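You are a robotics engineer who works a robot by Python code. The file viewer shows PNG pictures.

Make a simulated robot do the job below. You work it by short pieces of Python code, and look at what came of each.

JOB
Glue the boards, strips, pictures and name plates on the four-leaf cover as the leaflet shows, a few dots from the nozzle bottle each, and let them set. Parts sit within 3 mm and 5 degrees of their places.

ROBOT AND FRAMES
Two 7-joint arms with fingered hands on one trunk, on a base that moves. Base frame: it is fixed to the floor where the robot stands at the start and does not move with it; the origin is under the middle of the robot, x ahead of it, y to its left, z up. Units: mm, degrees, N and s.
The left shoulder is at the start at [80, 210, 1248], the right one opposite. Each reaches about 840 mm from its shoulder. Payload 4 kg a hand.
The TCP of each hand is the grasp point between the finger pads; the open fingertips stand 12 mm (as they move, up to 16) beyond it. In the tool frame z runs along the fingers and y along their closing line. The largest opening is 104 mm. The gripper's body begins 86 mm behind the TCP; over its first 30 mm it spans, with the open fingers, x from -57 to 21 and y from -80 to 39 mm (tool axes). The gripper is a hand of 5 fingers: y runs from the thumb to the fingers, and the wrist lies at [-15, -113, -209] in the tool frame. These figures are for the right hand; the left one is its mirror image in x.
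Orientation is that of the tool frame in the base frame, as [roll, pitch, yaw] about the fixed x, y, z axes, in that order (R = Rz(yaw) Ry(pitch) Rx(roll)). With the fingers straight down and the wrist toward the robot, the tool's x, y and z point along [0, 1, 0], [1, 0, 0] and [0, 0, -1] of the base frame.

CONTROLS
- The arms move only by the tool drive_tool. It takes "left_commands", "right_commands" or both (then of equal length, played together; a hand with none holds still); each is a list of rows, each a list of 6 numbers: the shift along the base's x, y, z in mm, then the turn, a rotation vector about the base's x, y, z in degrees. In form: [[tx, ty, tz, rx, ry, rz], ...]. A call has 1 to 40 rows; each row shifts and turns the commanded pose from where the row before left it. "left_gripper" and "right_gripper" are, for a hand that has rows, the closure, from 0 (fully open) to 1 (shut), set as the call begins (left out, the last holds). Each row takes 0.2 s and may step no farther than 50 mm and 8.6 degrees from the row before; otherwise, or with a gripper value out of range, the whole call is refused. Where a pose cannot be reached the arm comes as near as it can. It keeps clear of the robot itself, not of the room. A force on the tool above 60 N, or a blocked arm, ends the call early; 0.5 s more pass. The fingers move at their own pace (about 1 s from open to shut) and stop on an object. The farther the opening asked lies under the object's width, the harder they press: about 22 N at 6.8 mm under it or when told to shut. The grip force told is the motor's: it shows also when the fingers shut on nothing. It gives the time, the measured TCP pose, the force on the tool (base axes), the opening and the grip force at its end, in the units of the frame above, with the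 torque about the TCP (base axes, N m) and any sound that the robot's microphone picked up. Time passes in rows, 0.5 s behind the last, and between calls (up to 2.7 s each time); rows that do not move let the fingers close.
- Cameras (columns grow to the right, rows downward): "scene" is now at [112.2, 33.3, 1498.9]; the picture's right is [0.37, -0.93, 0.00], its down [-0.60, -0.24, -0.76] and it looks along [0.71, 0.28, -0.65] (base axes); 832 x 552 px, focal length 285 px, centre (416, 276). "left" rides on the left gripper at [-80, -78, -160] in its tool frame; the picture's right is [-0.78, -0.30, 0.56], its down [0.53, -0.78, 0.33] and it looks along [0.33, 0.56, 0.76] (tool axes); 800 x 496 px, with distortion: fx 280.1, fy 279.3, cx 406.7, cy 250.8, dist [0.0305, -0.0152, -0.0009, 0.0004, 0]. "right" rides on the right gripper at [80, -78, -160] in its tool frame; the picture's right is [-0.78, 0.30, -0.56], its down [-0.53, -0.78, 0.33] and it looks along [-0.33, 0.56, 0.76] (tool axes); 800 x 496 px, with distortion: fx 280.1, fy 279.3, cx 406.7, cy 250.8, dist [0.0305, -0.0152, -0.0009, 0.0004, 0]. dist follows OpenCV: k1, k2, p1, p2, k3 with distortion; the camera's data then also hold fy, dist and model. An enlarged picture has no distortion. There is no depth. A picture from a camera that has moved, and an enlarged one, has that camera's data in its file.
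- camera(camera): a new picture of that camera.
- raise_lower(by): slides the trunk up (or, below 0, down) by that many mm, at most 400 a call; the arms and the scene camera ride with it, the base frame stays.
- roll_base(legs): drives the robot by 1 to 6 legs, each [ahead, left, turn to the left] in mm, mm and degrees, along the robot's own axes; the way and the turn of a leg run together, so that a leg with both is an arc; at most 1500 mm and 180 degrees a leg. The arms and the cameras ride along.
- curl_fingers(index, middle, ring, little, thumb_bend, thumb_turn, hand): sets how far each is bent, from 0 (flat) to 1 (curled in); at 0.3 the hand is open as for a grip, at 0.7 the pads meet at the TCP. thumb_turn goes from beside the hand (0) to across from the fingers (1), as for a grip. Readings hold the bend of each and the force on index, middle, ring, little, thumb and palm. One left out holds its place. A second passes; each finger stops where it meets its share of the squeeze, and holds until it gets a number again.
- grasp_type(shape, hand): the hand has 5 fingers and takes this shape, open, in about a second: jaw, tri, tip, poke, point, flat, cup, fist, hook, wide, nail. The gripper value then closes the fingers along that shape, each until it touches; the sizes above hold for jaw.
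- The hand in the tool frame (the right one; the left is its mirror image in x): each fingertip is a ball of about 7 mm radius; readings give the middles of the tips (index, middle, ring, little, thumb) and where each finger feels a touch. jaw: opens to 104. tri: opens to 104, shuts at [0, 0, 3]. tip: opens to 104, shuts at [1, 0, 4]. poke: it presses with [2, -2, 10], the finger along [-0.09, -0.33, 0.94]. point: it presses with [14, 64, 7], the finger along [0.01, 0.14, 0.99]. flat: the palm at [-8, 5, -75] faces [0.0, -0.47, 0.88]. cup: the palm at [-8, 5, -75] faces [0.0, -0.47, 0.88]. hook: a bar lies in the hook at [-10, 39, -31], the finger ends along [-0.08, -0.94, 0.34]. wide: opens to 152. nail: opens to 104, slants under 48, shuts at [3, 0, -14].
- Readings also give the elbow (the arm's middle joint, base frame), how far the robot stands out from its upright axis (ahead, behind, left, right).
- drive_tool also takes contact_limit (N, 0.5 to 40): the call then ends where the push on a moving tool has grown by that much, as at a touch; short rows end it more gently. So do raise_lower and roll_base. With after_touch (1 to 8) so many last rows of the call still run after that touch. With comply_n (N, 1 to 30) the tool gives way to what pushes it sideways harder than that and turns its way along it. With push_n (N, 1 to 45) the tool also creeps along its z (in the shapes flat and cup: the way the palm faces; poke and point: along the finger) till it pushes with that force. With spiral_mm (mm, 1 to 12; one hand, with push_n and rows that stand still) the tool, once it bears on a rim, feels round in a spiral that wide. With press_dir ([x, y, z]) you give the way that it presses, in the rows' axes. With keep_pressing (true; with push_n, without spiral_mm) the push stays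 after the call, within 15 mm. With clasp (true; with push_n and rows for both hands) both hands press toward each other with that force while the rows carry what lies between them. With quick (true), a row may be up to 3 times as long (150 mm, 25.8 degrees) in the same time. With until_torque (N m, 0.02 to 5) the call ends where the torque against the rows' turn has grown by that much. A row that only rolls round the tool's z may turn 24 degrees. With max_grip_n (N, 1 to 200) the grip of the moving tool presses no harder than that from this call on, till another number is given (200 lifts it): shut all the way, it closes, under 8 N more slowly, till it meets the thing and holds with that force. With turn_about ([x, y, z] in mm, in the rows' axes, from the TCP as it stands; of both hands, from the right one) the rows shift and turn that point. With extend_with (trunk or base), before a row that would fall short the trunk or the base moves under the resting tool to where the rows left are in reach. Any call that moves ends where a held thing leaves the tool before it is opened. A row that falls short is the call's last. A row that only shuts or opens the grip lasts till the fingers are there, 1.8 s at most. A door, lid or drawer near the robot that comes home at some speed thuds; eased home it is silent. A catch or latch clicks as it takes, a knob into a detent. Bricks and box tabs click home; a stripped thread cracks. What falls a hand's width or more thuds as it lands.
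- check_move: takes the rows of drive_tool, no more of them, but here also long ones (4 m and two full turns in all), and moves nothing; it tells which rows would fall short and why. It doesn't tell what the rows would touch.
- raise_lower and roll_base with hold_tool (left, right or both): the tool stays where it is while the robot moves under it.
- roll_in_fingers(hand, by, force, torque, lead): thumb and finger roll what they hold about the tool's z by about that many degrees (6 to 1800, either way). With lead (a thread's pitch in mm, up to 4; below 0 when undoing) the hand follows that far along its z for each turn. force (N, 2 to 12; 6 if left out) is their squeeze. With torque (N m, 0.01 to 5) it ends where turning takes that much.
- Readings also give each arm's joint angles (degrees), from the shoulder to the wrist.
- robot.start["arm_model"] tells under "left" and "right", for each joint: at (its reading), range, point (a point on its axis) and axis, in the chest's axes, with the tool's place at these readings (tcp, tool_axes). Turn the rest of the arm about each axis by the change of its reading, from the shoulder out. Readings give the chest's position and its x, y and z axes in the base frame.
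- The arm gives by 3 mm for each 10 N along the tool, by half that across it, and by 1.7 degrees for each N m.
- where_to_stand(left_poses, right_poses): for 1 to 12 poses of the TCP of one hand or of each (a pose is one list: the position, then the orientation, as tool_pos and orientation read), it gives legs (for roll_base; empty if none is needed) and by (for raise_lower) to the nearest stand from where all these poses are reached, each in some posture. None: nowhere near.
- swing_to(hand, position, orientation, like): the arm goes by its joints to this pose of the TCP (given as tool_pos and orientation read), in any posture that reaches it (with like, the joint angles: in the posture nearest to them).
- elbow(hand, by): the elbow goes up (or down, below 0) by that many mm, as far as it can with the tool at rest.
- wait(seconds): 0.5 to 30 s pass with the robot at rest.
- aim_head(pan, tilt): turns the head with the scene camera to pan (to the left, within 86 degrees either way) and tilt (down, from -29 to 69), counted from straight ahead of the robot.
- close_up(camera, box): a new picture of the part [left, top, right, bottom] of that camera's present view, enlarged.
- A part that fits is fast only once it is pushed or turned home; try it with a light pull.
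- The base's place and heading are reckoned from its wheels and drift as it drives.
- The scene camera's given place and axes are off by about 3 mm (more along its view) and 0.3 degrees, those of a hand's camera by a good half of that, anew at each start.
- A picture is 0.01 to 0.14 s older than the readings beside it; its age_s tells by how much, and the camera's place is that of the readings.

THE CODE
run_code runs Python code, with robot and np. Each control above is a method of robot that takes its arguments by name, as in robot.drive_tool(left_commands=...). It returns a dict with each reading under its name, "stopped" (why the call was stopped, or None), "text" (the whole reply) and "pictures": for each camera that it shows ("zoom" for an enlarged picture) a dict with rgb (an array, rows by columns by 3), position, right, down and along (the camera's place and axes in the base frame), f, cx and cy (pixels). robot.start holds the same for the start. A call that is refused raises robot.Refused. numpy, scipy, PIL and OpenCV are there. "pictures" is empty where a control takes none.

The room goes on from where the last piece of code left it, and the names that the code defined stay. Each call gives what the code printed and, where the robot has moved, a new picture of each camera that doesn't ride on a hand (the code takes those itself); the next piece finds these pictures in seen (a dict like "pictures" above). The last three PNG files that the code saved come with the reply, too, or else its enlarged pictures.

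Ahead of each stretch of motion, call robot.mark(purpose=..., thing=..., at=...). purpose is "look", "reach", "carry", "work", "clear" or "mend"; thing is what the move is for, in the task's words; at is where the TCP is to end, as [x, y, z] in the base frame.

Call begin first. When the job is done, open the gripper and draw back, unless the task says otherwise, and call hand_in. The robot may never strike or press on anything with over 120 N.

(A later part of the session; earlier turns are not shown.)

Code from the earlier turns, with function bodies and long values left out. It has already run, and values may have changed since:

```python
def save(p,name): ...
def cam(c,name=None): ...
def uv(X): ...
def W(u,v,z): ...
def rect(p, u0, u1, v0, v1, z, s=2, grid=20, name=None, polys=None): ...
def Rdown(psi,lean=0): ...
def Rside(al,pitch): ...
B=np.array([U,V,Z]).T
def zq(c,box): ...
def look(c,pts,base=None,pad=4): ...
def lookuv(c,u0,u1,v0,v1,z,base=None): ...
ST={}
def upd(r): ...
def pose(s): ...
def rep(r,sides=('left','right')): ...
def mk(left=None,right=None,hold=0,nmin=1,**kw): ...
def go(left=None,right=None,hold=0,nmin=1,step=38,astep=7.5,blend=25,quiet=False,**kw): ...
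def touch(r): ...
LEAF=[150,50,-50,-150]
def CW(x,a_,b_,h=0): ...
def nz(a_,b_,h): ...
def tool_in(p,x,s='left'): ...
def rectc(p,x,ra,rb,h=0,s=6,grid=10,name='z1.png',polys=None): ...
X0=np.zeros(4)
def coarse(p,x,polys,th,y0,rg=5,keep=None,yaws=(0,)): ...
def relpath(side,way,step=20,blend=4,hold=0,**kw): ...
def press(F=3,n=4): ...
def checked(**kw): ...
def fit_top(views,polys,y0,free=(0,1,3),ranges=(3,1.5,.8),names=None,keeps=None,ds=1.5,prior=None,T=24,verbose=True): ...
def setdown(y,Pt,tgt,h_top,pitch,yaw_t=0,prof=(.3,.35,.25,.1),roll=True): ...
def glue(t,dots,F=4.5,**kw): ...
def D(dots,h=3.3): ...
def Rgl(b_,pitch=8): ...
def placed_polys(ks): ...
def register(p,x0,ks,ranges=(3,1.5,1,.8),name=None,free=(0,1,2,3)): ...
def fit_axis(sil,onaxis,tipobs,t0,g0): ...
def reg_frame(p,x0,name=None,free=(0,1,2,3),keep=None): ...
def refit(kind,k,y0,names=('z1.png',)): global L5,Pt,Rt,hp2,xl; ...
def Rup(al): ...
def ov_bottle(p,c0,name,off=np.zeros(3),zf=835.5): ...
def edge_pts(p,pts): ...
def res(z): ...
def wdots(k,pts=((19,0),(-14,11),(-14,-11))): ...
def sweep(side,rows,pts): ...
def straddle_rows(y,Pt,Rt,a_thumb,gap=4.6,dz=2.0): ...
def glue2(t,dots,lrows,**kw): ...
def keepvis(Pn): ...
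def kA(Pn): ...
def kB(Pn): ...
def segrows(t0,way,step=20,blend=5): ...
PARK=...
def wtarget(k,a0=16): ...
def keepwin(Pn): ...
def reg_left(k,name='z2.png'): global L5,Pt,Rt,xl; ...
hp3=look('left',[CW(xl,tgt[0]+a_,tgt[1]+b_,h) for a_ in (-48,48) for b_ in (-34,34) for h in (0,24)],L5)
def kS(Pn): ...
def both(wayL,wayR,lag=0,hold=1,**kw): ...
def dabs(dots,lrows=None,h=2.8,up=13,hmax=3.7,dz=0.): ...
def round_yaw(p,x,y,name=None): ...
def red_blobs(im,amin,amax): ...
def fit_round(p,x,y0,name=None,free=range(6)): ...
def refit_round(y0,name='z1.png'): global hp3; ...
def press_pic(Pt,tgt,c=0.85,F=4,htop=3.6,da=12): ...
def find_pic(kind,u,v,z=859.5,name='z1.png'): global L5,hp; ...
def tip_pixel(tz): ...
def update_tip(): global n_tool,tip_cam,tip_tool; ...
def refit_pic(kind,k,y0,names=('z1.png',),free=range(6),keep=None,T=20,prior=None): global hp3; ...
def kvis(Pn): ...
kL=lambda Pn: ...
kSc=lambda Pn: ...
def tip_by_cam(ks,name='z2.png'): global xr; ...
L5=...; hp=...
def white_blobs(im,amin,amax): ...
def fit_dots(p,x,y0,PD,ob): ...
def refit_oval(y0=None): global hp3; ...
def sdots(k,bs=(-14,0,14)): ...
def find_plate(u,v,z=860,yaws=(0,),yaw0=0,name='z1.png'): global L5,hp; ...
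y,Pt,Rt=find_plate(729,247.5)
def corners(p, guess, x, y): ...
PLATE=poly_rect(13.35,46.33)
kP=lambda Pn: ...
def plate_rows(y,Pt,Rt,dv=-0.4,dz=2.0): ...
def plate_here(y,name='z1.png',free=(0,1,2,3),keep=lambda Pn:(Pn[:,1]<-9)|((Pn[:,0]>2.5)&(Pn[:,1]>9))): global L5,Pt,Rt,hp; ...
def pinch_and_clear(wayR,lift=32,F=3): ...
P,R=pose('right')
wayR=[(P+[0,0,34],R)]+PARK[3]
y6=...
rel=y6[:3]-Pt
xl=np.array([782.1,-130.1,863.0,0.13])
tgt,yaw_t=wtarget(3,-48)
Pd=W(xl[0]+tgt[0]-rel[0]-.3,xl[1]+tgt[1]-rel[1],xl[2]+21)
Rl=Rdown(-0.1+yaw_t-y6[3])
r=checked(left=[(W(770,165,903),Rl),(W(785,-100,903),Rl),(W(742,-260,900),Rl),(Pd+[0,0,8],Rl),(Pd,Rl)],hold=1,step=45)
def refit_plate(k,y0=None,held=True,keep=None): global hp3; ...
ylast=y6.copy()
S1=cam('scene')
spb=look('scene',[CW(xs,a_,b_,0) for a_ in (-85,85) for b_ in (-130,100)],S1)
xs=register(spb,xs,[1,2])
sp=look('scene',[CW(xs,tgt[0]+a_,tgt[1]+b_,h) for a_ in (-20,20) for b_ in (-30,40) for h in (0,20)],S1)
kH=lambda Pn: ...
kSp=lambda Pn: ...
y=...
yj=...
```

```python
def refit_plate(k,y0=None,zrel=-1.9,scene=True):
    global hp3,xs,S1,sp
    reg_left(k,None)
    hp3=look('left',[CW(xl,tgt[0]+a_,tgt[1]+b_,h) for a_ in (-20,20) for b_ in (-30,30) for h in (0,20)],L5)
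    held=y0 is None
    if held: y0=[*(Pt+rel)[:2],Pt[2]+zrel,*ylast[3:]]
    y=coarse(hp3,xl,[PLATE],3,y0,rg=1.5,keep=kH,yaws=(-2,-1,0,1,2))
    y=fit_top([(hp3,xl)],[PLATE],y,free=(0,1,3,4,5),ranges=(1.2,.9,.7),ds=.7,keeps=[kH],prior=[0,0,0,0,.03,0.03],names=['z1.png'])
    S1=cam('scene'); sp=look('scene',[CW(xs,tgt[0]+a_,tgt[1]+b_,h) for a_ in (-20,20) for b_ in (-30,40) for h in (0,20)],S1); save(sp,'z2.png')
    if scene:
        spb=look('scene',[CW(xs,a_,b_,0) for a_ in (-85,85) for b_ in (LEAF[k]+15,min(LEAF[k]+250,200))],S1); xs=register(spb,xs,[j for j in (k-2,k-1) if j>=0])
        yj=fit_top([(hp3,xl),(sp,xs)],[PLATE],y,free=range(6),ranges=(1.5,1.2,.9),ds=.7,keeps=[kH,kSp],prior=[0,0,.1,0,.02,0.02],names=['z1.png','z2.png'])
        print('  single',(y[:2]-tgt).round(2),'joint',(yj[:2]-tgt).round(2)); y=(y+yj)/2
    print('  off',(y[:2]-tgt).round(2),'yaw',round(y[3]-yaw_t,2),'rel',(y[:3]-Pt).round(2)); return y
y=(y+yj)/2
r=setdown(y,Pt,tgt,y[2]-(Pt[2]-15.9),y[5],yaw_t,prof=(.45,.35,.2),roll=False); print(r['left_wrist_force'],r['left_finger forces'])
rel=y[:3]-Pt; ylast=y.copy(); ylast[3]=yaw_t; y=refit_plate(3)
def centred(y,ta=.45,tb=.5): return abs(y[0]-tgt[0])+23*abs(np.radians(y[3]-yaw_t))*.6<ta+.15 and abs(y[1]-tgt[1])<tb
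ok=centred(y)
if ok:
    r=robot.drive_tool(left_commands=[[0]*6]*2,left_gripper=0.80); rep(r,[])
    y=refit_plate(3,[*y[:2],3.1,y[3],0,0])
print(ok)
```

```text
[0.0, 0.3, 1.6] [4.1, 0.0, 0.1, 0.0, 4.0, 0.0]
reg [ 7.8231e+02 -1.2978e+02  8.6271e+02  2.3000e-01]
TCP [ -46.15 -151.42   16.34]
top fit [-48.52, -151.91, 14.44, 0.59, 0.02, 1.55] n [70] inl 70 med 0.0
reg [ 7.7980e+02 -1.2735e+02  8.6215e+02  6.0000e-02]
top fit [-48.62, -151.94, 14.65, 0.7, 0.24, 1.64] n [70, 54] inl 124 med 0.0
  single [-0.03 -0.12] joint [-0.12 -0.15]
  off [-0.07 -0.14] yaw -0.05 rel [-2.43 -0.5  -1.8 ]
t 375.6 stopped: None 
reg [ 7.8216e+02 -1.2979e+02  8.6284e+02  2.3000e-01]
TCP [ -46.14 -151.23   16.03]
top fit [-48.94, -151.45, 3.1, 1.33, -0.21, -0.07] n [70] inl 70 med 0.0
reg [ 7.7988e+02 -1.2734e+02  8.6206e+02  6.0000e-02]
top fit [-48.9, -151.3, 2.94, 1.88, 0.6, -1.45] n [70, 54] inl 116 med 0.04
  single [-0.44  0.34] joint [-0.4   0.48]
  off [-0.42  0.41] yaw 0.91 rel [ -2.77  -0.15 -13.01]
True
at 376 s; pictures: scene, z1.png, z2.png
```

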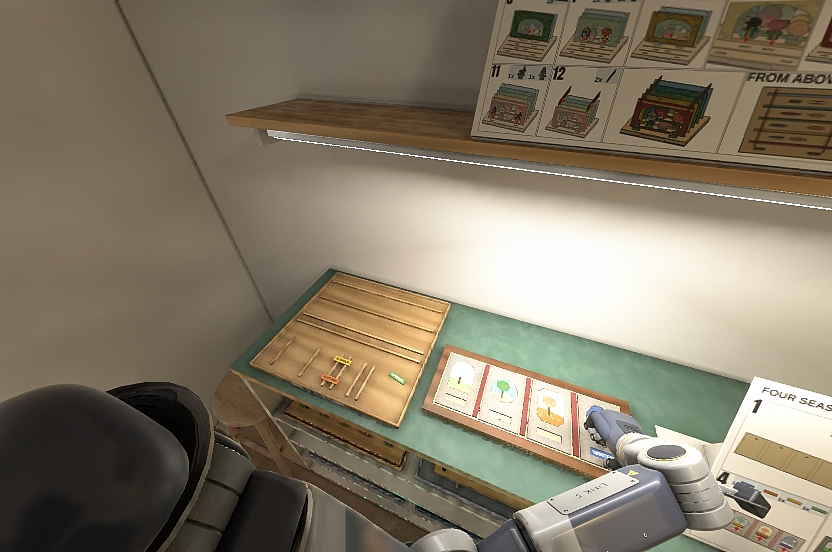

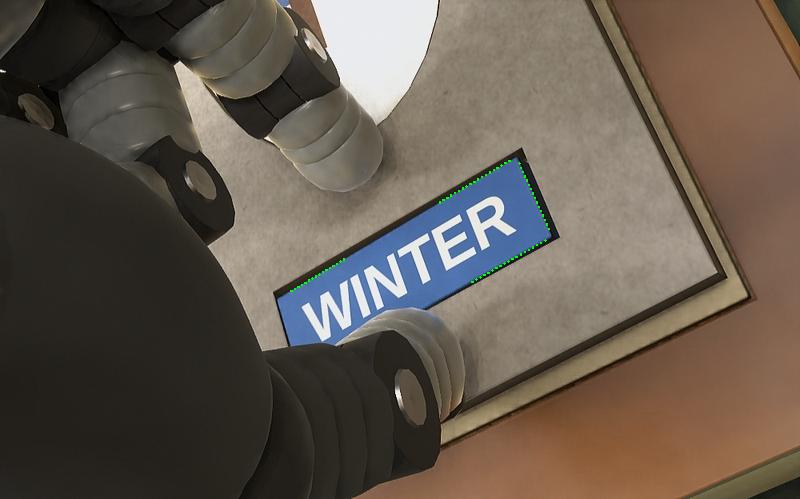

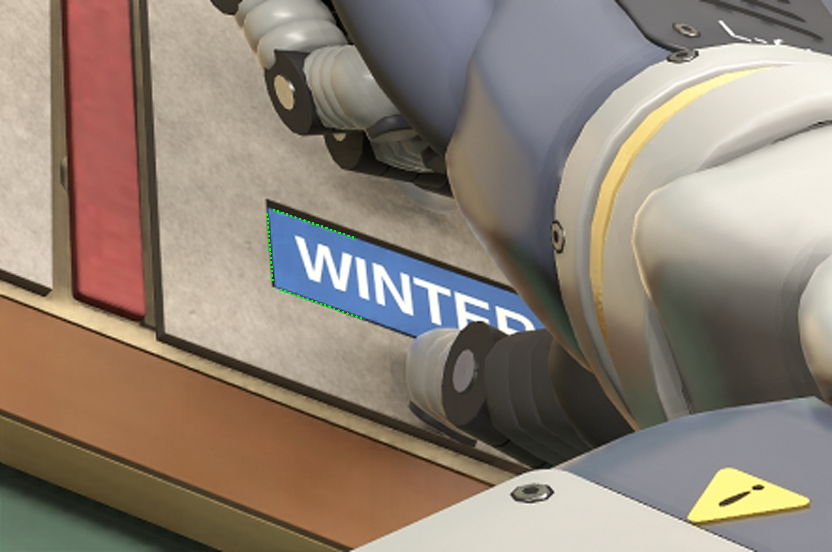

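```python
def press_plate(Pt,Rt,tgt,F=4):
    th=Pt+Rt@np.array(ST['left_fingertips'][4]); d=np.array([tgt[0]+1.5-th[0],tgt[1]-th[1],15.2-Pt[2]])
    relpath('left',[(d[0]*.25,0,2.5),(d[0]*.9,d[1],2.5),d],step=8,blend=3); return press(F,4)
robot.mark(purpose='work',thing='press the WINTER plate onto its glue',at=(pose('left')[0]+B@[17,0,-2]).tolist())
r=press_plate(Pt,Rt,tgt); touch(r)
reg_left(3,None); print(Pt+Rt@np.array(ST['left_fingertips'][4]))
hp3=look('left',[CW(xl,tgt[0]+a_,tgt[1]+b_,h) for a_ in (-20,20) for b_ in (-30,30) for h in (0,20)],L5); save(hp3,'z1.png')
sp=look('scene',[CW(xs,tgt[0]+a_,tgt[1]+b_,h) for a_ in (-20,20) for b_ in (-30,40) for h in (0,20)],S1); save(sp,'z2.png')
PLT={3:y.copy()}
```

```text
press [ 754.6 -282.2  877.6] [0.6, 0.5, 3.2] [0.0, 0.0, 0.0, 0.1, 3.4, 0.0] None t 377.9
['left_touch: [-, -, -, -, [-3.0, -21.5, 12.4]]', 'right_touch: [[8.4, 18.3, 2.5], [-8.8, 17.8, 2.3], -, -, [-0.1, -19.1, 2.3]]']
reg [ 7.8161e+02 -1.3034e+02  8.6442e+02  9.0000e-02]
TCP [ -27.29 -151.76   13.75]
[ -45.27809082 -151.66259619   10.89698787]
at 378 s; pictures: scene, z1.png, z2.png
```

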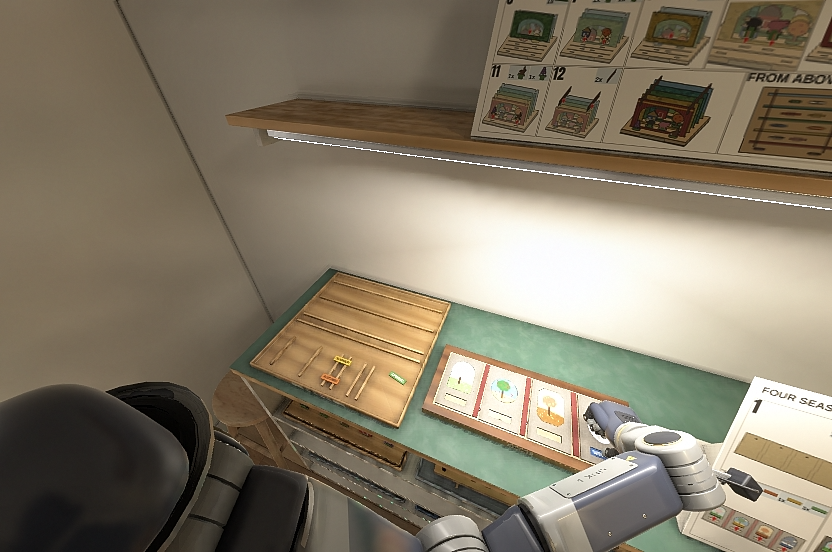

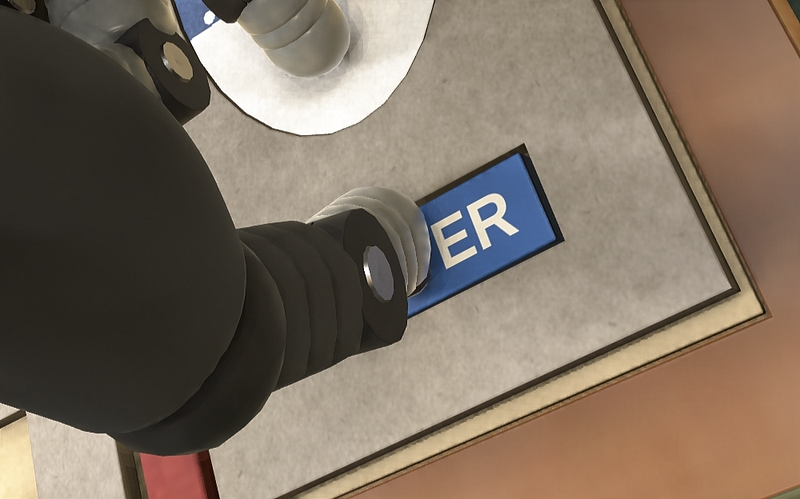

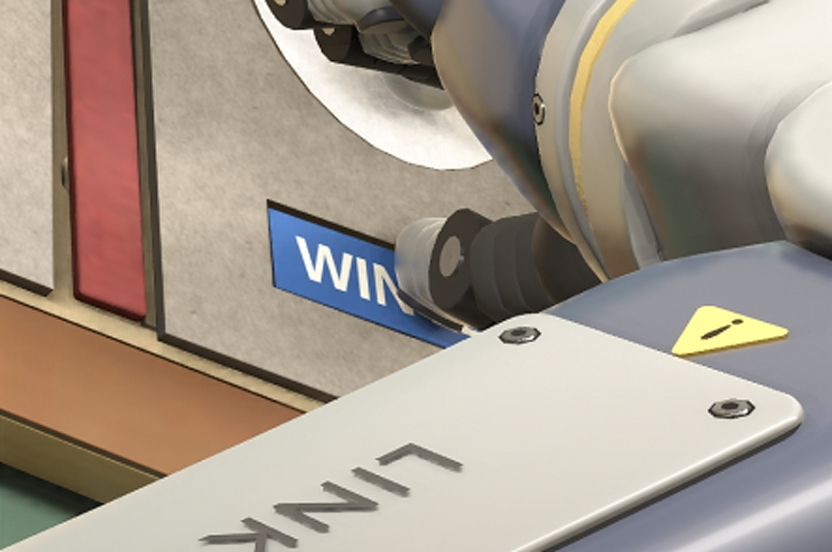

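```python
robot.mark(purpose='reach',thing='AUTUMN name plate; nozzle to its slot',at=W(673,317.3,881).tolist())
P,R=pose('left'); s2=sdots(2); Pg,Rg=nz(*s2[0],16)
wayL=[(P+[0,0,22],R),(W(795,-100,915),Rdown(0)),(W(775,180,912),Rdown(0)),(W(690,305,903),Rdown(0)),(W(673,317.3,893),Rdown(0)),(W(673,317.3,881),Rdown(0))]
wayR=[(W(680,-330,1000),Rside(34,10)),(Pg+[0,0,14],Rg),(Pg,Rg)]
r=both(wayL,wayR,lag=6)
kP=lambda Pn:(Pn[:,1]<-2)|(Pn[:,0]>2.5)
def find_plate(u,v,z=857.5,yaws=(0,),yaw0=0,name='z1.png'):
    global L5,hp
    L5=cam('left'); hp=lookuv('left',u-30,u+30,v-32,v+32,z,L5)
    y=coarse(hp,X0,[PLATE],3,[u,v,z,yaw0,0,0],yaws=yaws,keep=kP)
    y=fit_top([(hp,X0)],[PLATE],y,free=(0,1,2,3),ranges=(1.8,1.2,.7),names=[name],ds=.7,keeps=[kP]); Pt,Rt=tool_in(hp,X0); print('TCP',Pt.round(2),(Pt-y[:3]).round(2),'hand yaw',np.degrees(np.arctan2(Rt[1,1],Rt[0,1])).round(2)); return y,Pt,Rt
y,Pt,Rt=find_plate(673,317.3)
rect(hp,635,700,285,350,y[2]-3,s=9,grid=5,name='z3.png')
update_tip(); t,t2=tip_by_cam([0,1,2,3])
```

```text
t 382.7 stopped: None 
  left uvz [671.1 317.  878.5] ori [180.0, -0.1, 99.8] F [-0.6, -0.1, 0.0] w 20.3 gf 0.1 ff [0.1, 0.0, 0.0, 0.1, 0.0, 0.1]
     tips [[0.2, 17.3, 3.9], [8.4, -3.1, -46.6], [25.2, -7.6, -55.5], [36.7, -7.7, -61.9], [0.6, -18.0, 2.7]] q [-27, -3, 67, 115, 25, -84, -35]
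  right uvz [ 743.2 -183.2  963.2] ori [-179.0, -82.1, 57.2] F [-0.2, -0.1, -0.2] w 33.3 gf 4.9 ff [2.1, 2.1, 0.0, 0.0, 4.3, 0.0]
     tips [[7.3, 21.1, 3.3], [-8.6, 21.2, 4.4], [-24.4, -5.6, -63.8], [-36.5, -5.8, -69.2], [0.3, -25.3, 2.6]] q [-29, -32, 19, 112, 1, 2, 94]
top fit [674.42, 317.73, 858.96, 0.15, 0.0, 0.0] n [113] inl 113 med 0.01
TCP [672.8  318.49 878.78] [-1.63  0.76 19.81] hand yaw 0.41
tip px [390. 209.] shift [-0.1 -1.1  4.5] now [-47.5 -59.5  15. ]
top fit [783.07, -129.82, 868.55, 0.06, 0.0, 0.0] n [470, 112] inl 487 med 0.08
tip cam [-48.5 -59.3  15.5] reading [-47.5 -59.5  15. ]
at 383 s; pictures: scene, z1.png, z3.png, z2.png
```

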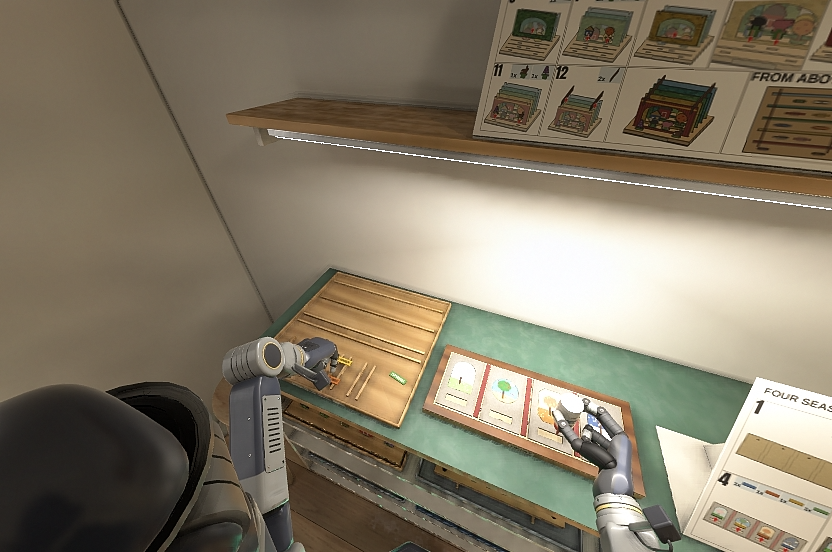

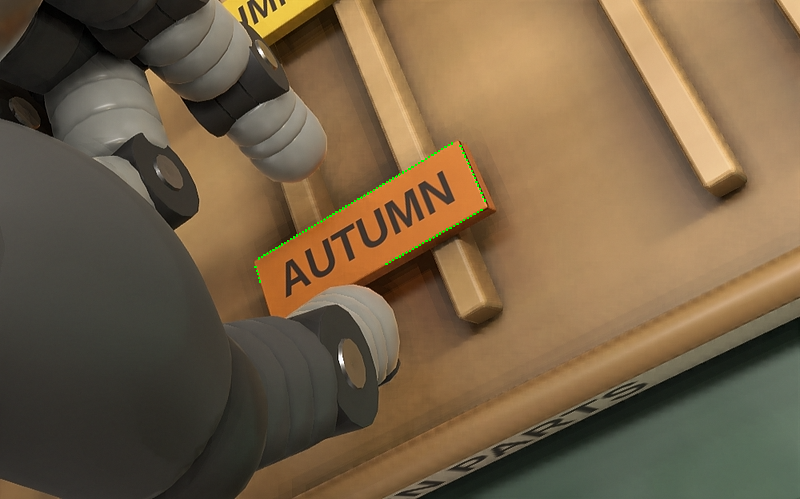

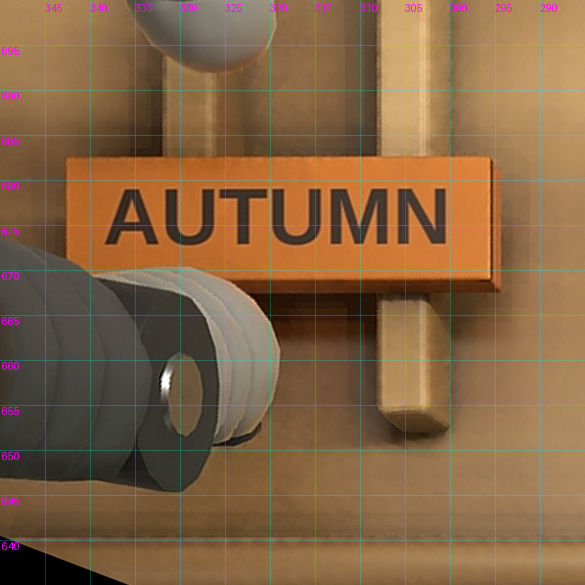

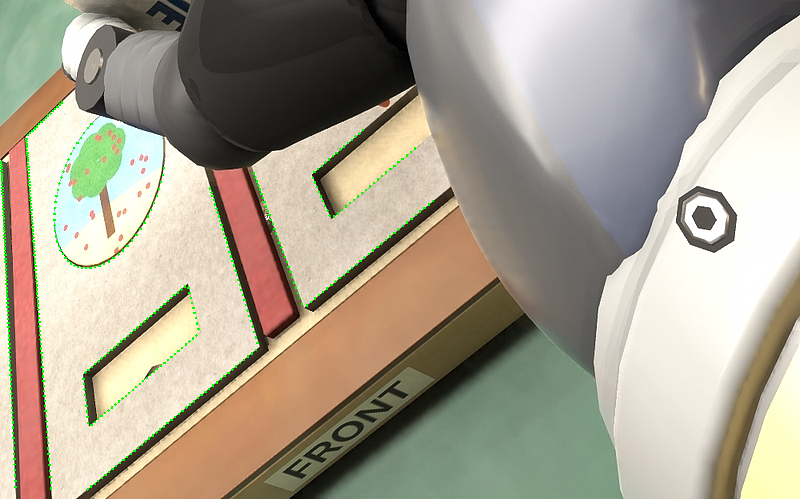

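```python
lr=plate_rows(y,Pt,Rt)
dd=[(a_+1.3,b_) for a_,b_ in D(s2,3)]; print(np.round(dd,1).tolist())
robot.mark(purpose='work',thing='three glue dots in the autumn slot; left fingertips astride the AUTUMN plate',at=nz(*dd[-1],3)[0].tolist())
r=dabs(dd,lr,dz=0.4,up=12); print(r['left_wrist_force'],r['left_finger forces'])
y=plate_here(y)
S1=cam('scene'); sp=look('scene',[CW(xs,a_,b_,hh) for a_ in (-75,-20) for b_ in (-90,-10) for hh in (0,10)],S1); rectc(sp,xs,(-75,-20),(-90,-10),0,8,10,'z2.png')
```

```text
[[-47.2, -64.3], [-47.1, -50.3], [-47.0, -36.3]]
dab [-46.8 -65.4   3.9]  384.0
   -> [-48.2 -64.2   3.8]
dab [-46.1 -49.7   2. ]  386.0
dab [-47.9 -36.3   2.7]  387.2
[2.3, 2.2, 0.0, 0.0, 4.1, 0.0]
[-0.1, -0.4, -0.2] [0.1, 0.0, 0.0, 0.1, 0.0, 0.0]
top fit [673.91, 318.13, 857.23, 0.21, 0.0, 0.0] n [78] inl 73 med 0.04
TCP-plate [ 1.06 -1.36  3.11]
at 387 s; pictures: scene, z3.png, z1.png, z2.png
```

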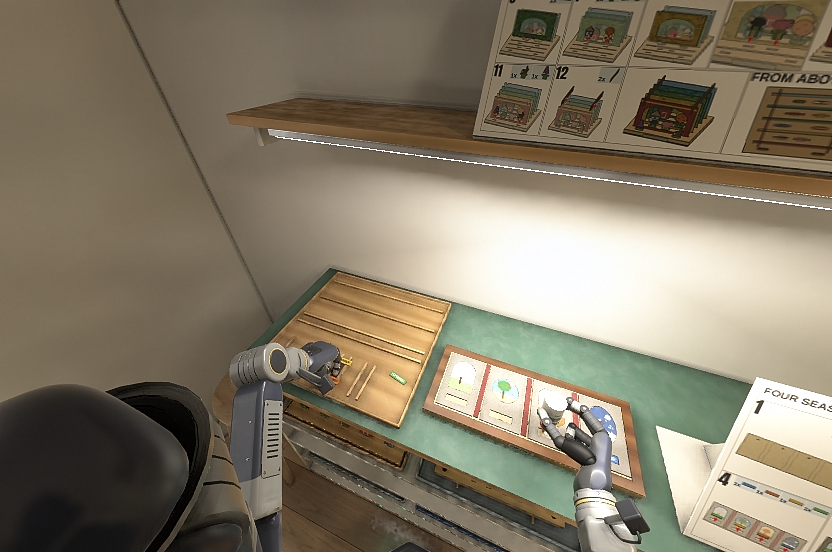

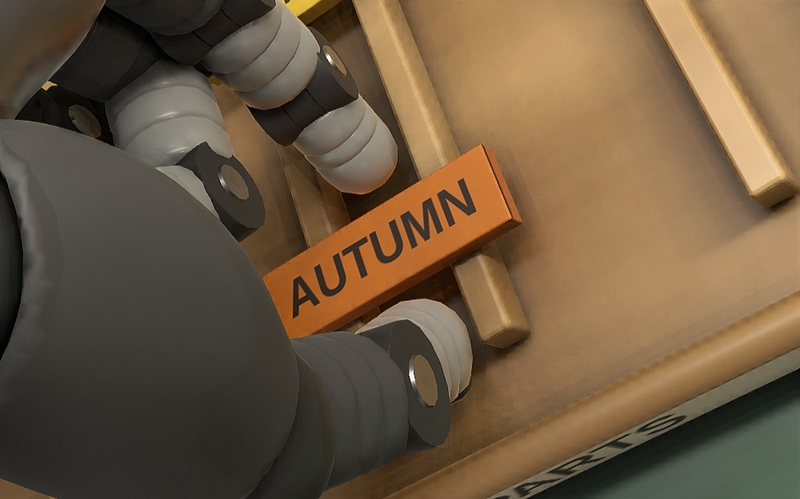

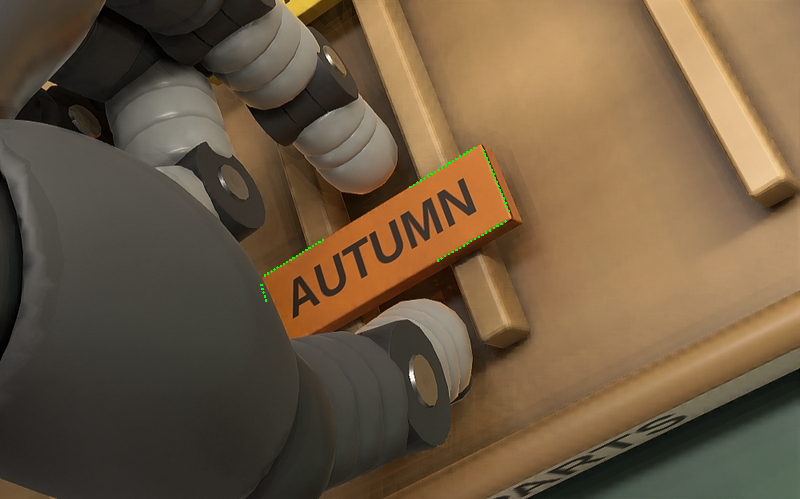

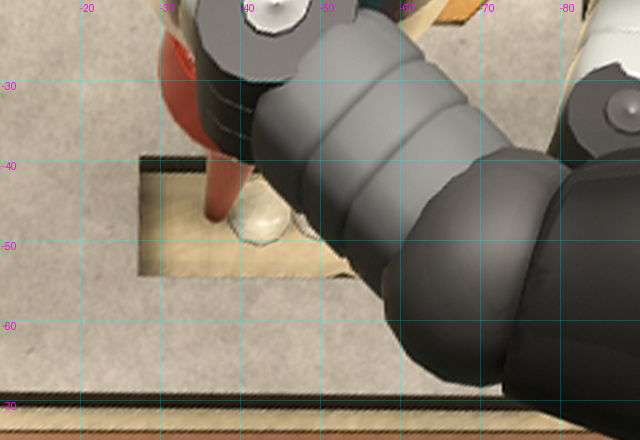

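```python
im=rect(hp,y[0]-10,y[0]+10,y[1]-26,y[1]+26,y[2],s=15,grid=0,name='z1.png')
g=im.astype(float)[...,0]; sub=g[75:225]; dark=(sub<120); cols=np.where(dark[:,90:720].any(0))[0]+90; print(cols.min(),cols.max()+1,(cols.max()+1-cols.min())/15, uv(pose('left')[0]),Pt)
```

```text
105 664 37.266666666666666 [673.5 316.3 861. ] [674.96857443 316.77038956 860.33715016]
at 387 s; pictures: z1.png
```

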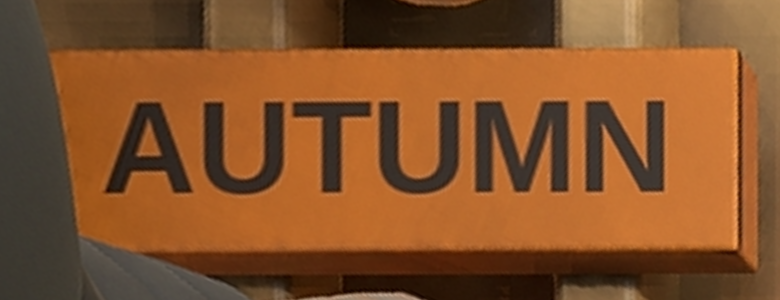

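```python
robot.mark(purpose='carry',thing='AUTUMN plate off its rails; bottle out of the way',at=(pose('left')[0]+[0,0,32]).tolist())
r=robot.drive_tool(left_commands=[list(B@[-.4,.55,-.65])+[0,0,0],list(B@[-.25,.35,-.4])+[0,0,0],[0]*6],right_commands=[[0,0,7,0,0,0],[0,0,12,0,0,0],[0,0,10,0,0,0]]); upd(r); print(r['left_wrist_force'],r['left_finger forces'])
def text_rel(y,L0,thr=120,dark=True,ch=0):
    im=rect(hp,y[0]-10,y[0]+10,y[1]-26,y[1]+26,y[2],s=15,grid=0); g=im.astype(float)[...,ch][85:215]; m=(g<thr) if dark else (g>thr); cols=np.where(m[:,90:710].any(0))[0]; L=(cols.max()+1-cols.min())/15
    H=np.array(hp['position'])[2]-y[2]; z=y[2]+H*(1-L0/L); print('text',round(L,2),'top',round(z,2),'rel',round(Pt[2]-z,2)); return Pt[2]-z
y=plate_here(y); dzz=text_rel(y,37.27)
if 1.0<dzz<2.6:
    P,R=pose('right'); r=pinch_and_clear([(P+[0,0,6],R)]+PARK[2])
    y=plate_here([y[0],y[1],Pt[2]+32-1.9,0,0,0],free=(0,1,3),keep=kH)
    S1=cam('scene'); sp=look('scene',[CW(xs,a_,b_,hh) for a_ in (-75,-20) for b_ in (-90,-10) for hh in (0,10)],S1); rectc(sp,xs,(-75,-20),(-90,-10),0,8,10,'z2.png')
```

```text
[0.8, -1.1, -0.4] [0.0, 0.0, 0.0, 0.1, 0.1, 0.0]
top fit [675.08, 317.26, 858.73, 0.13, 0.0, 0.0] n [78] inl 73 med 0.02
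TCP-plate [ 0.91 -0.21  0.78]
text 37.2 top 858.43 rel 1.08
t 392.4 stopped: None 
  left uvz [673.5 316.5 892.6] ori [-179.7, 0.0, 99.9] F [-0.8, 0.3, 0.5] w 5.9 gf 2.4 ff [3.3, 0.1, 0.0, 0.1, 3.3, 0.0]
     tips [[-1.9, 10.9, 5.0], [8.0, -2.7, -52.5], [25.7, -5.6, -60.0], [37.7, -7.0, -66.4], [-0.2, -14.5, 2.8]] q [-25, 3, 68, 116, 22, -89, -38]
['left_touch: [[-1.0, 6.0, 5.1], -, -, -, [-0.4, -8.3, 2.3]]', 'right_touch: [[7.5, 18.3, 2.6], [-8.4, 18.4, 3.1], -, -, [-0.3, -19.0, 2.1]]']
top fit [673.27, 316.94, 889.61, -1.24, 0.0, 0.0] n [70] inl 70 med 0.03
TCP-plate [ 1.95 -0.52  2.78]
at 392 s; pictures: scene, z3.png, z1.png, z2.png
```

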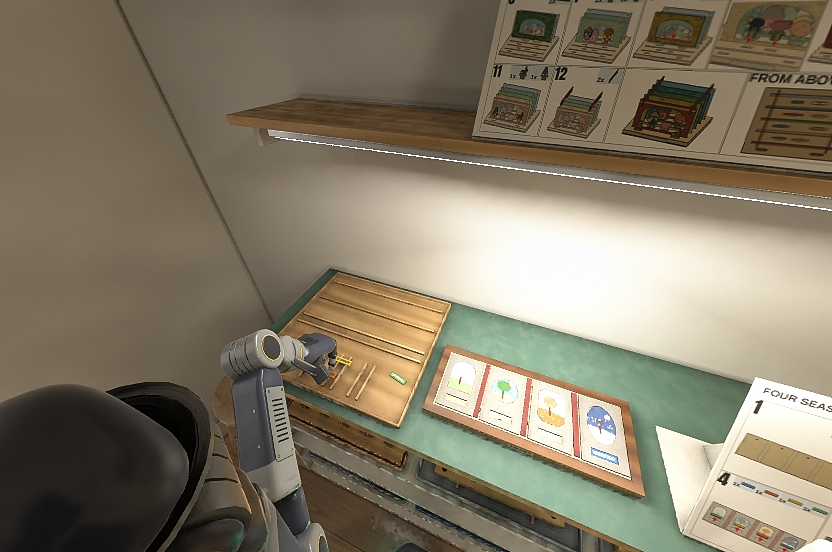

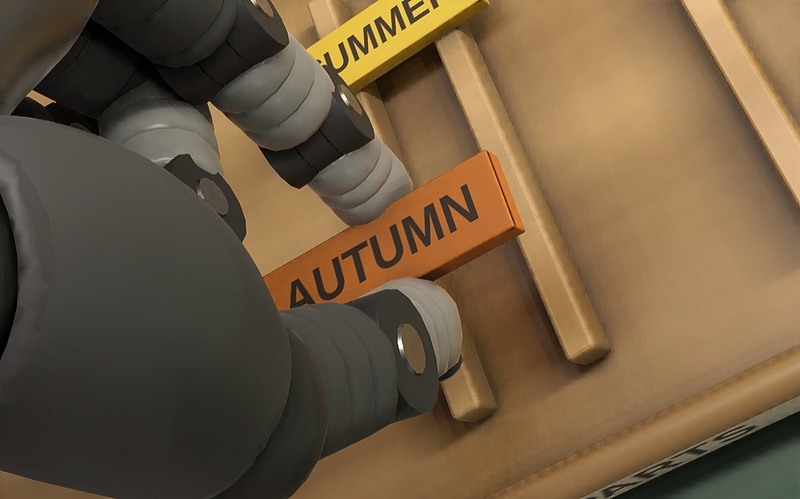

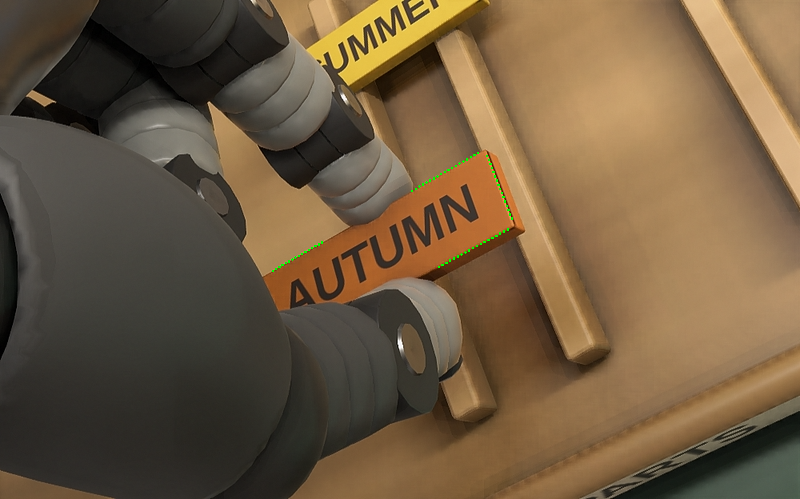

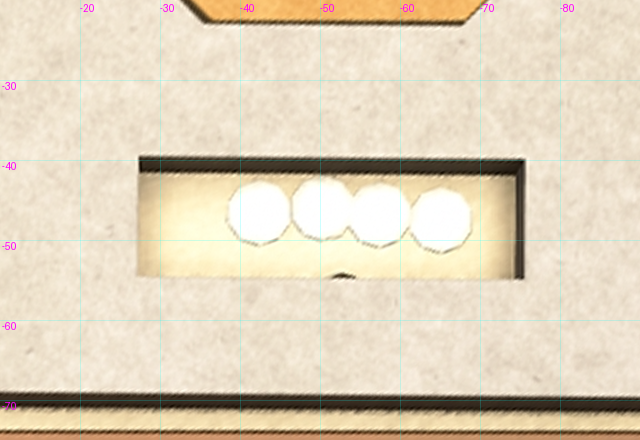

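```python
y=fit_top([(hp,X0)],[PLATE],[y[0]-.4,y[1]-.4,Pt[2]-1.7,y[3],0,0],free=(0,1,3,4,5),ranges=(1,.7),ds=.7,keeps=[kH],prior=[0,0,0,0,.03,0.03]); rel=y[:3]-Pt; print(rel)
hy=np.degrees(np.arctan2(Rt[1,1],Rt[0,1])); xl=np.array([782.4,-130.2,863.0,0.13])
tgt,yaw_t=wtarget(2,-48); Pd=W(xl[0]+tgt[0]-rel[0]-.3,xl[1]+tgt[1]-rel[1]-.8,xl[2]+21)
robot.mark(purpose='carry',thing='AUTUMN plate into its slot',at=(Pd-[0,0,6]).tolist())
Rl=Rdown(hy+yaw_t-y[3]+.1)
r=checked(left=[(W(740,270,902),Rl),(W(780,130,903),Rl),(W(780,-60,903),Rl),(W(742,-165,900),Rl),(Pd+[0,0,8],Rl),(Pd,Rl)],hold=1,step=45); touch(r)
ylast=y.copy(); ylast[3]=yaw_t; y=refit_plate(2,zrel=-1.7)
```

```text
top fit [672.81, 316.5, 890.69, -1.53, -0.46, 1.9] n [70] inl 70 med 0.0
[-2.41773132  0.07926957 -1.7       ]
t 394.9 stopped: stopped in row 11 (left hand): the held thing left the tool; the commanded pose is now the measured one 
  left uvz [779.6 -14.6 901.4] ori [179.9, 0.1, 100.4] F [-0.2, 0.6, -0.2] w 0.2 gf 2.8 ff [0.1, 0.0, 0.0, 0.1, 0.1, 0.0]
     tips [[-1.9, 5.6, 4.0], [7.8, -2.8, -47.6], [25.1, -7.9, -55.9], [36.8, -7.9, -61.8], [0.6, -8.7, 3.3]] q [-64, 23, 41, 98, -28, -80, 17]
['right_touch: [[7.5, 18.1, 3.0], [-8.7, 17.8, 2.8], -, -, [0.1, -18.5, 2.2]]']
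reg [ 7.8104e+02 -1.2879e+02  8.6346e+02  1.0000e-01]
TCP [ -0.5  115.51  36.87]
numpy/_core/fromnumeric.py:3860: RuntimeWarning: Mean of empty slice.
  return _methods._mean(a, axis=axis, dtype=dtype,
numpy/_core/_methods.py:144: RuntimeWarning: invalid value encountered in scalar divide
  ret = ret.dtype.type(ret / rcount)
top fit [-1.92, 114.09, 35.17, 1.55, -0.46, 1.9] n [0] inl 0 med nan
reg [ 7.7935e+02 -1.2658e+02  8.6333e+02  1.4000e-01]
top fit [-1.92, 114.09, 35.17, 1.55, -0.46, 1.9] n [0, 0] inl 0 med nan
  single [ 46.68 164.61] joint [ 46.68 164.61]
  off [ 46.68 164.61] yaw 2.0 rel [-1.42 -1.42 -1.7 ]
at 395 s; pictures: scene, z1.png, z2.png
```

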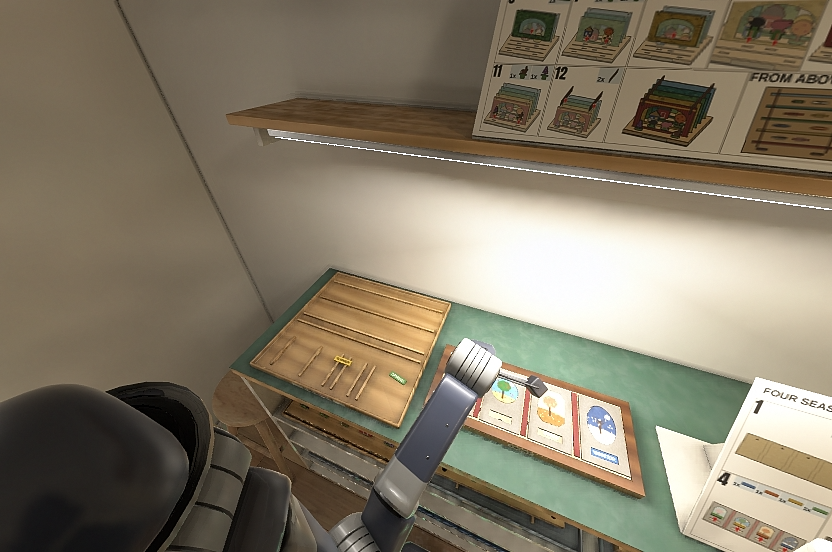

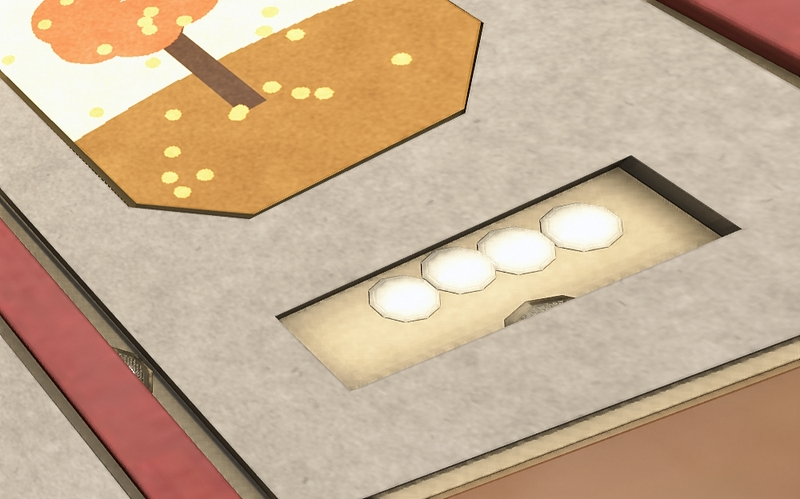

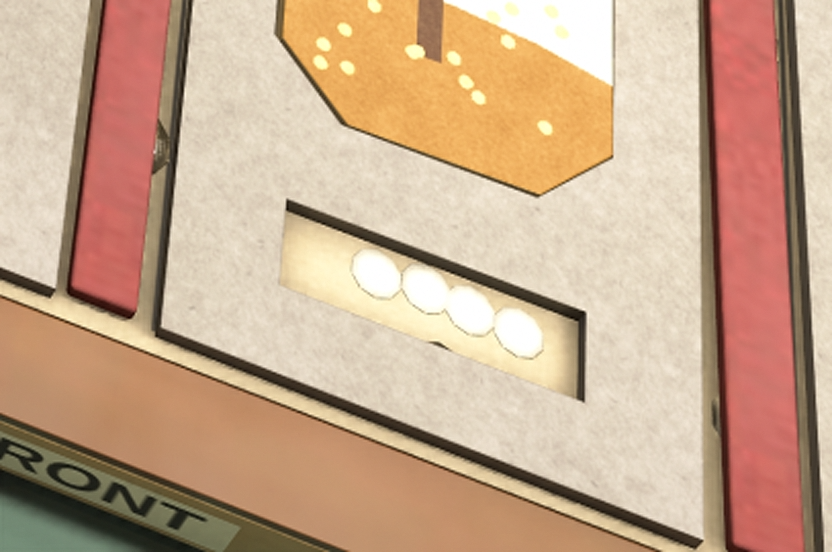

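```python
L5=cam('left','z1.png'); S1=cam('scene'); save(zq('scene',[380,320,520,440]),'z2.png'); R5=cam('right','z3.png')
```

```text
at 395 s; pictures: z1.png, z2.png, z3.png
```

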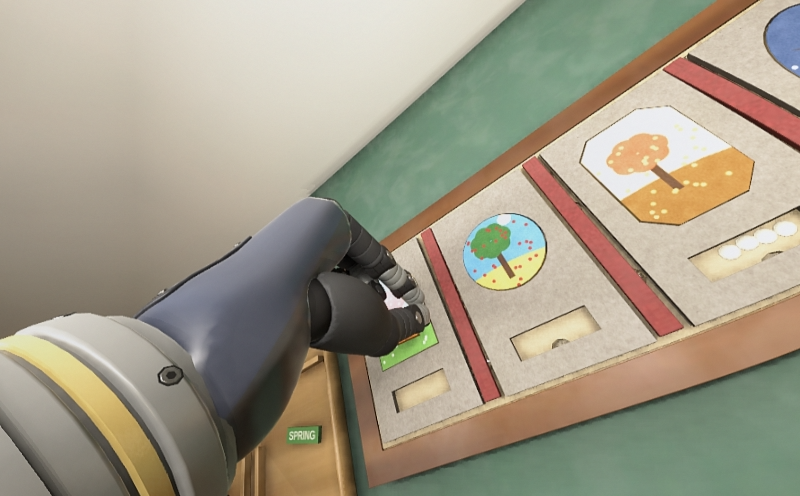

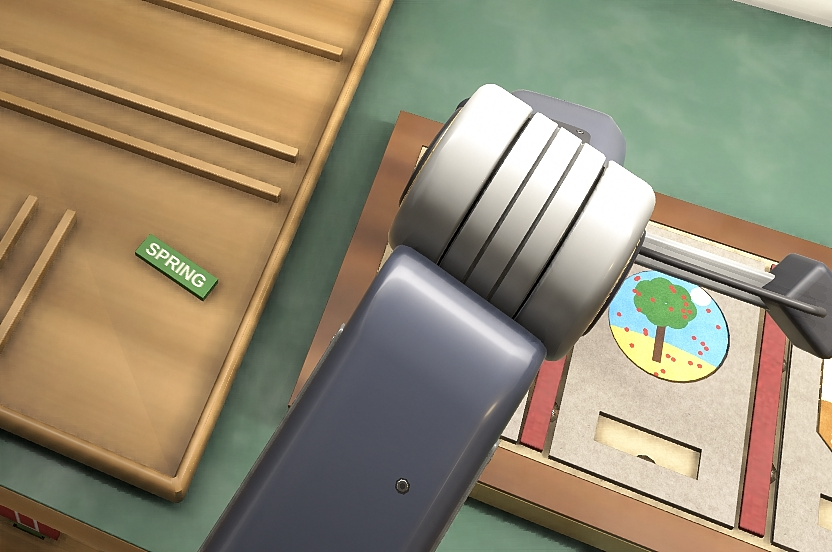

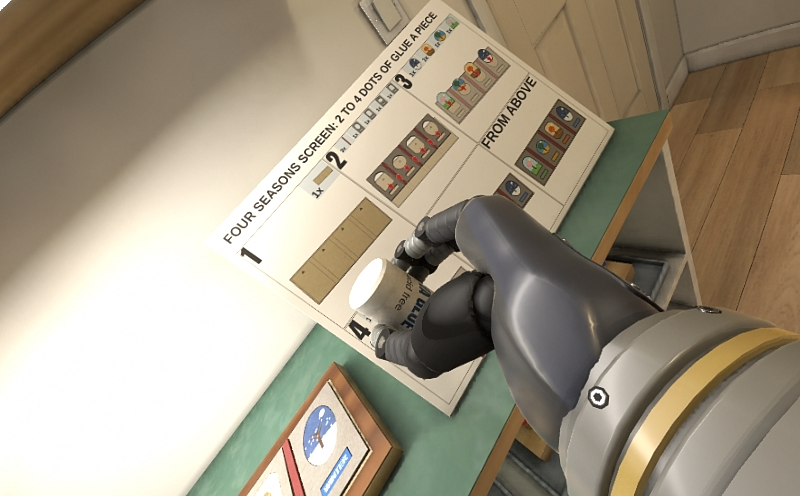

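```python
hz=zq('left',[365,280,465,380]); save(hz,'z1.png')
hp2=look('left',[CW(xl,a_,b_,0) for a_ in (-75,75) for b_ in (195,0)],L5); xl=register(hp2,xl,[0,1],name='z2.png'); Pt,Rt=tool_in(hp2,xl); print(Pt)
rectc(hz,xl,(-40,40),(110,190),4.5,8,10,'z3.png')
```

```text
reg [ 7.8108e+02 -1.2903e+02  8.6265e+02  8.0000e-02]
[ -0.59329694 115.7458074   37.68532971]
at 395 s; pictures: z1.png, z2.png, z3.png
```

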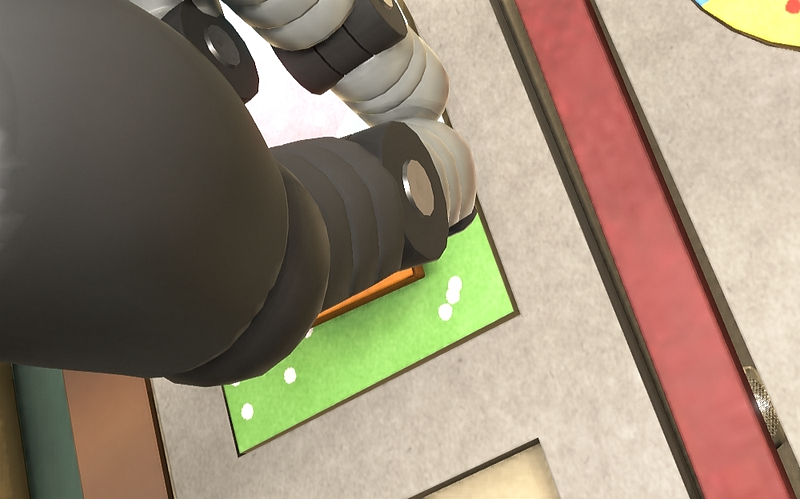

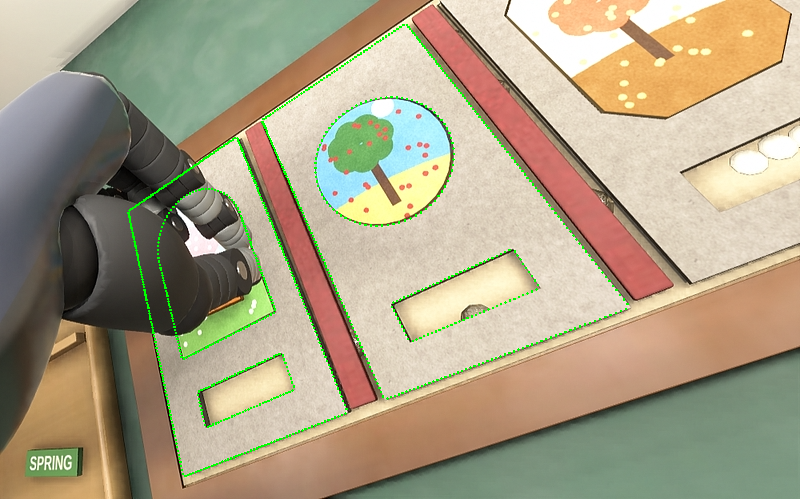

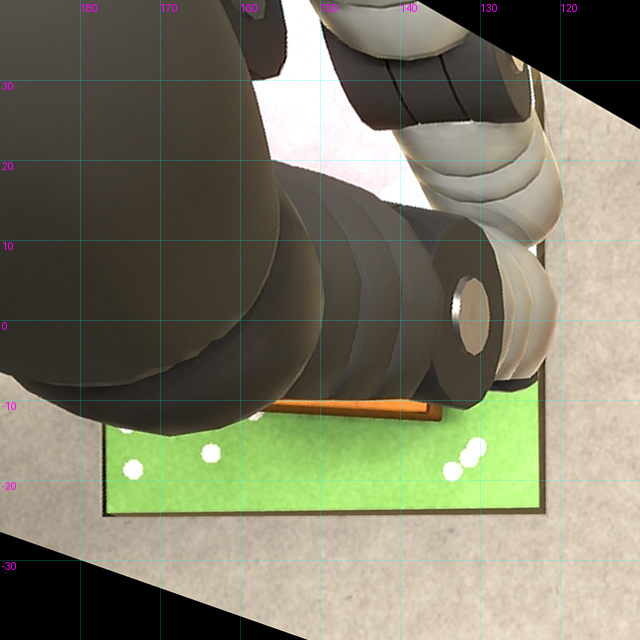

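```python
robot.mark(purpose='mend',thing='pick the dropped AUTUMN plate up with the nails',at=CW(xl,-3,158.5,10).tolist())
r=robot.grasp_type(shape='nail',hand='left'); upd(r); P,R=pose('left')
d=np.array([-3.5,158.5,20])-Pt
r=go(left=[(P+B@[d[0]*.8,d[1]*.8,-4],Rdown(-2)),(P+B@d,Rdown(-3))],step=14,hold=2,left_gripper=0.775)
L5=cam('left'); hp2=look('left',[CW(xl,a_,b_,0) for a_ in (-75,75) for b_ in (195,40)],L5); xl=register(hp2,xl,[0,1]); Pt,Rt=tool_in(hp2,xl); print(Pt)
hp3=look('left',[CW(xl,-5+a_,158.5+b_,h) for a_ in (-24,24) for b_ in (-30,30) for h in (0,15)],L5); save(hp3,'z3.png')
y=coarse(hp3,xl,[PLATE],3,[-5,158.5,6,-3,0,0],yaws=(-4,-2,0,2,4),keep=kP)
y=fit_top([(hp3,xl)],[PLATE],y,free=(0,1,3),ranges=(1.8,1.2,.7),names=['z1.png'],ds=.7,keeps=[kP])
```

```text
t 398.6 stopped: None 
  left uvz [776.9  27.7 883. ] ori [-180.0, -0.1, 96.6] F [0.3, 0.5, -0.8] w 23.6 gf 0.0 ff [0.0, 0.1, 0.0, 0.0, 0.0, 0.0]
     tips [[-1.6, 19.3, -13.8], [8.8, -4.1, -47.6], [24.2, -7.2, -55.3], [35.9, -7.5, -61.3], [-3.1, -20.1, -14.5]] q [-60, 16, 43, 102, -18, -77, 9]
reg [ 7.8194e+02 -1.3104e+02  8.6354e+02  1.2000e-01]
[ -3.46242083 158.89959631  19.62493084]
top fit [-3.89, 158.58, 6.0, -3.27, 0.0, 0.0] n [113] inl 113 med 0.07
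at 399 s; pictures: scene, z3.png, z1.png
```

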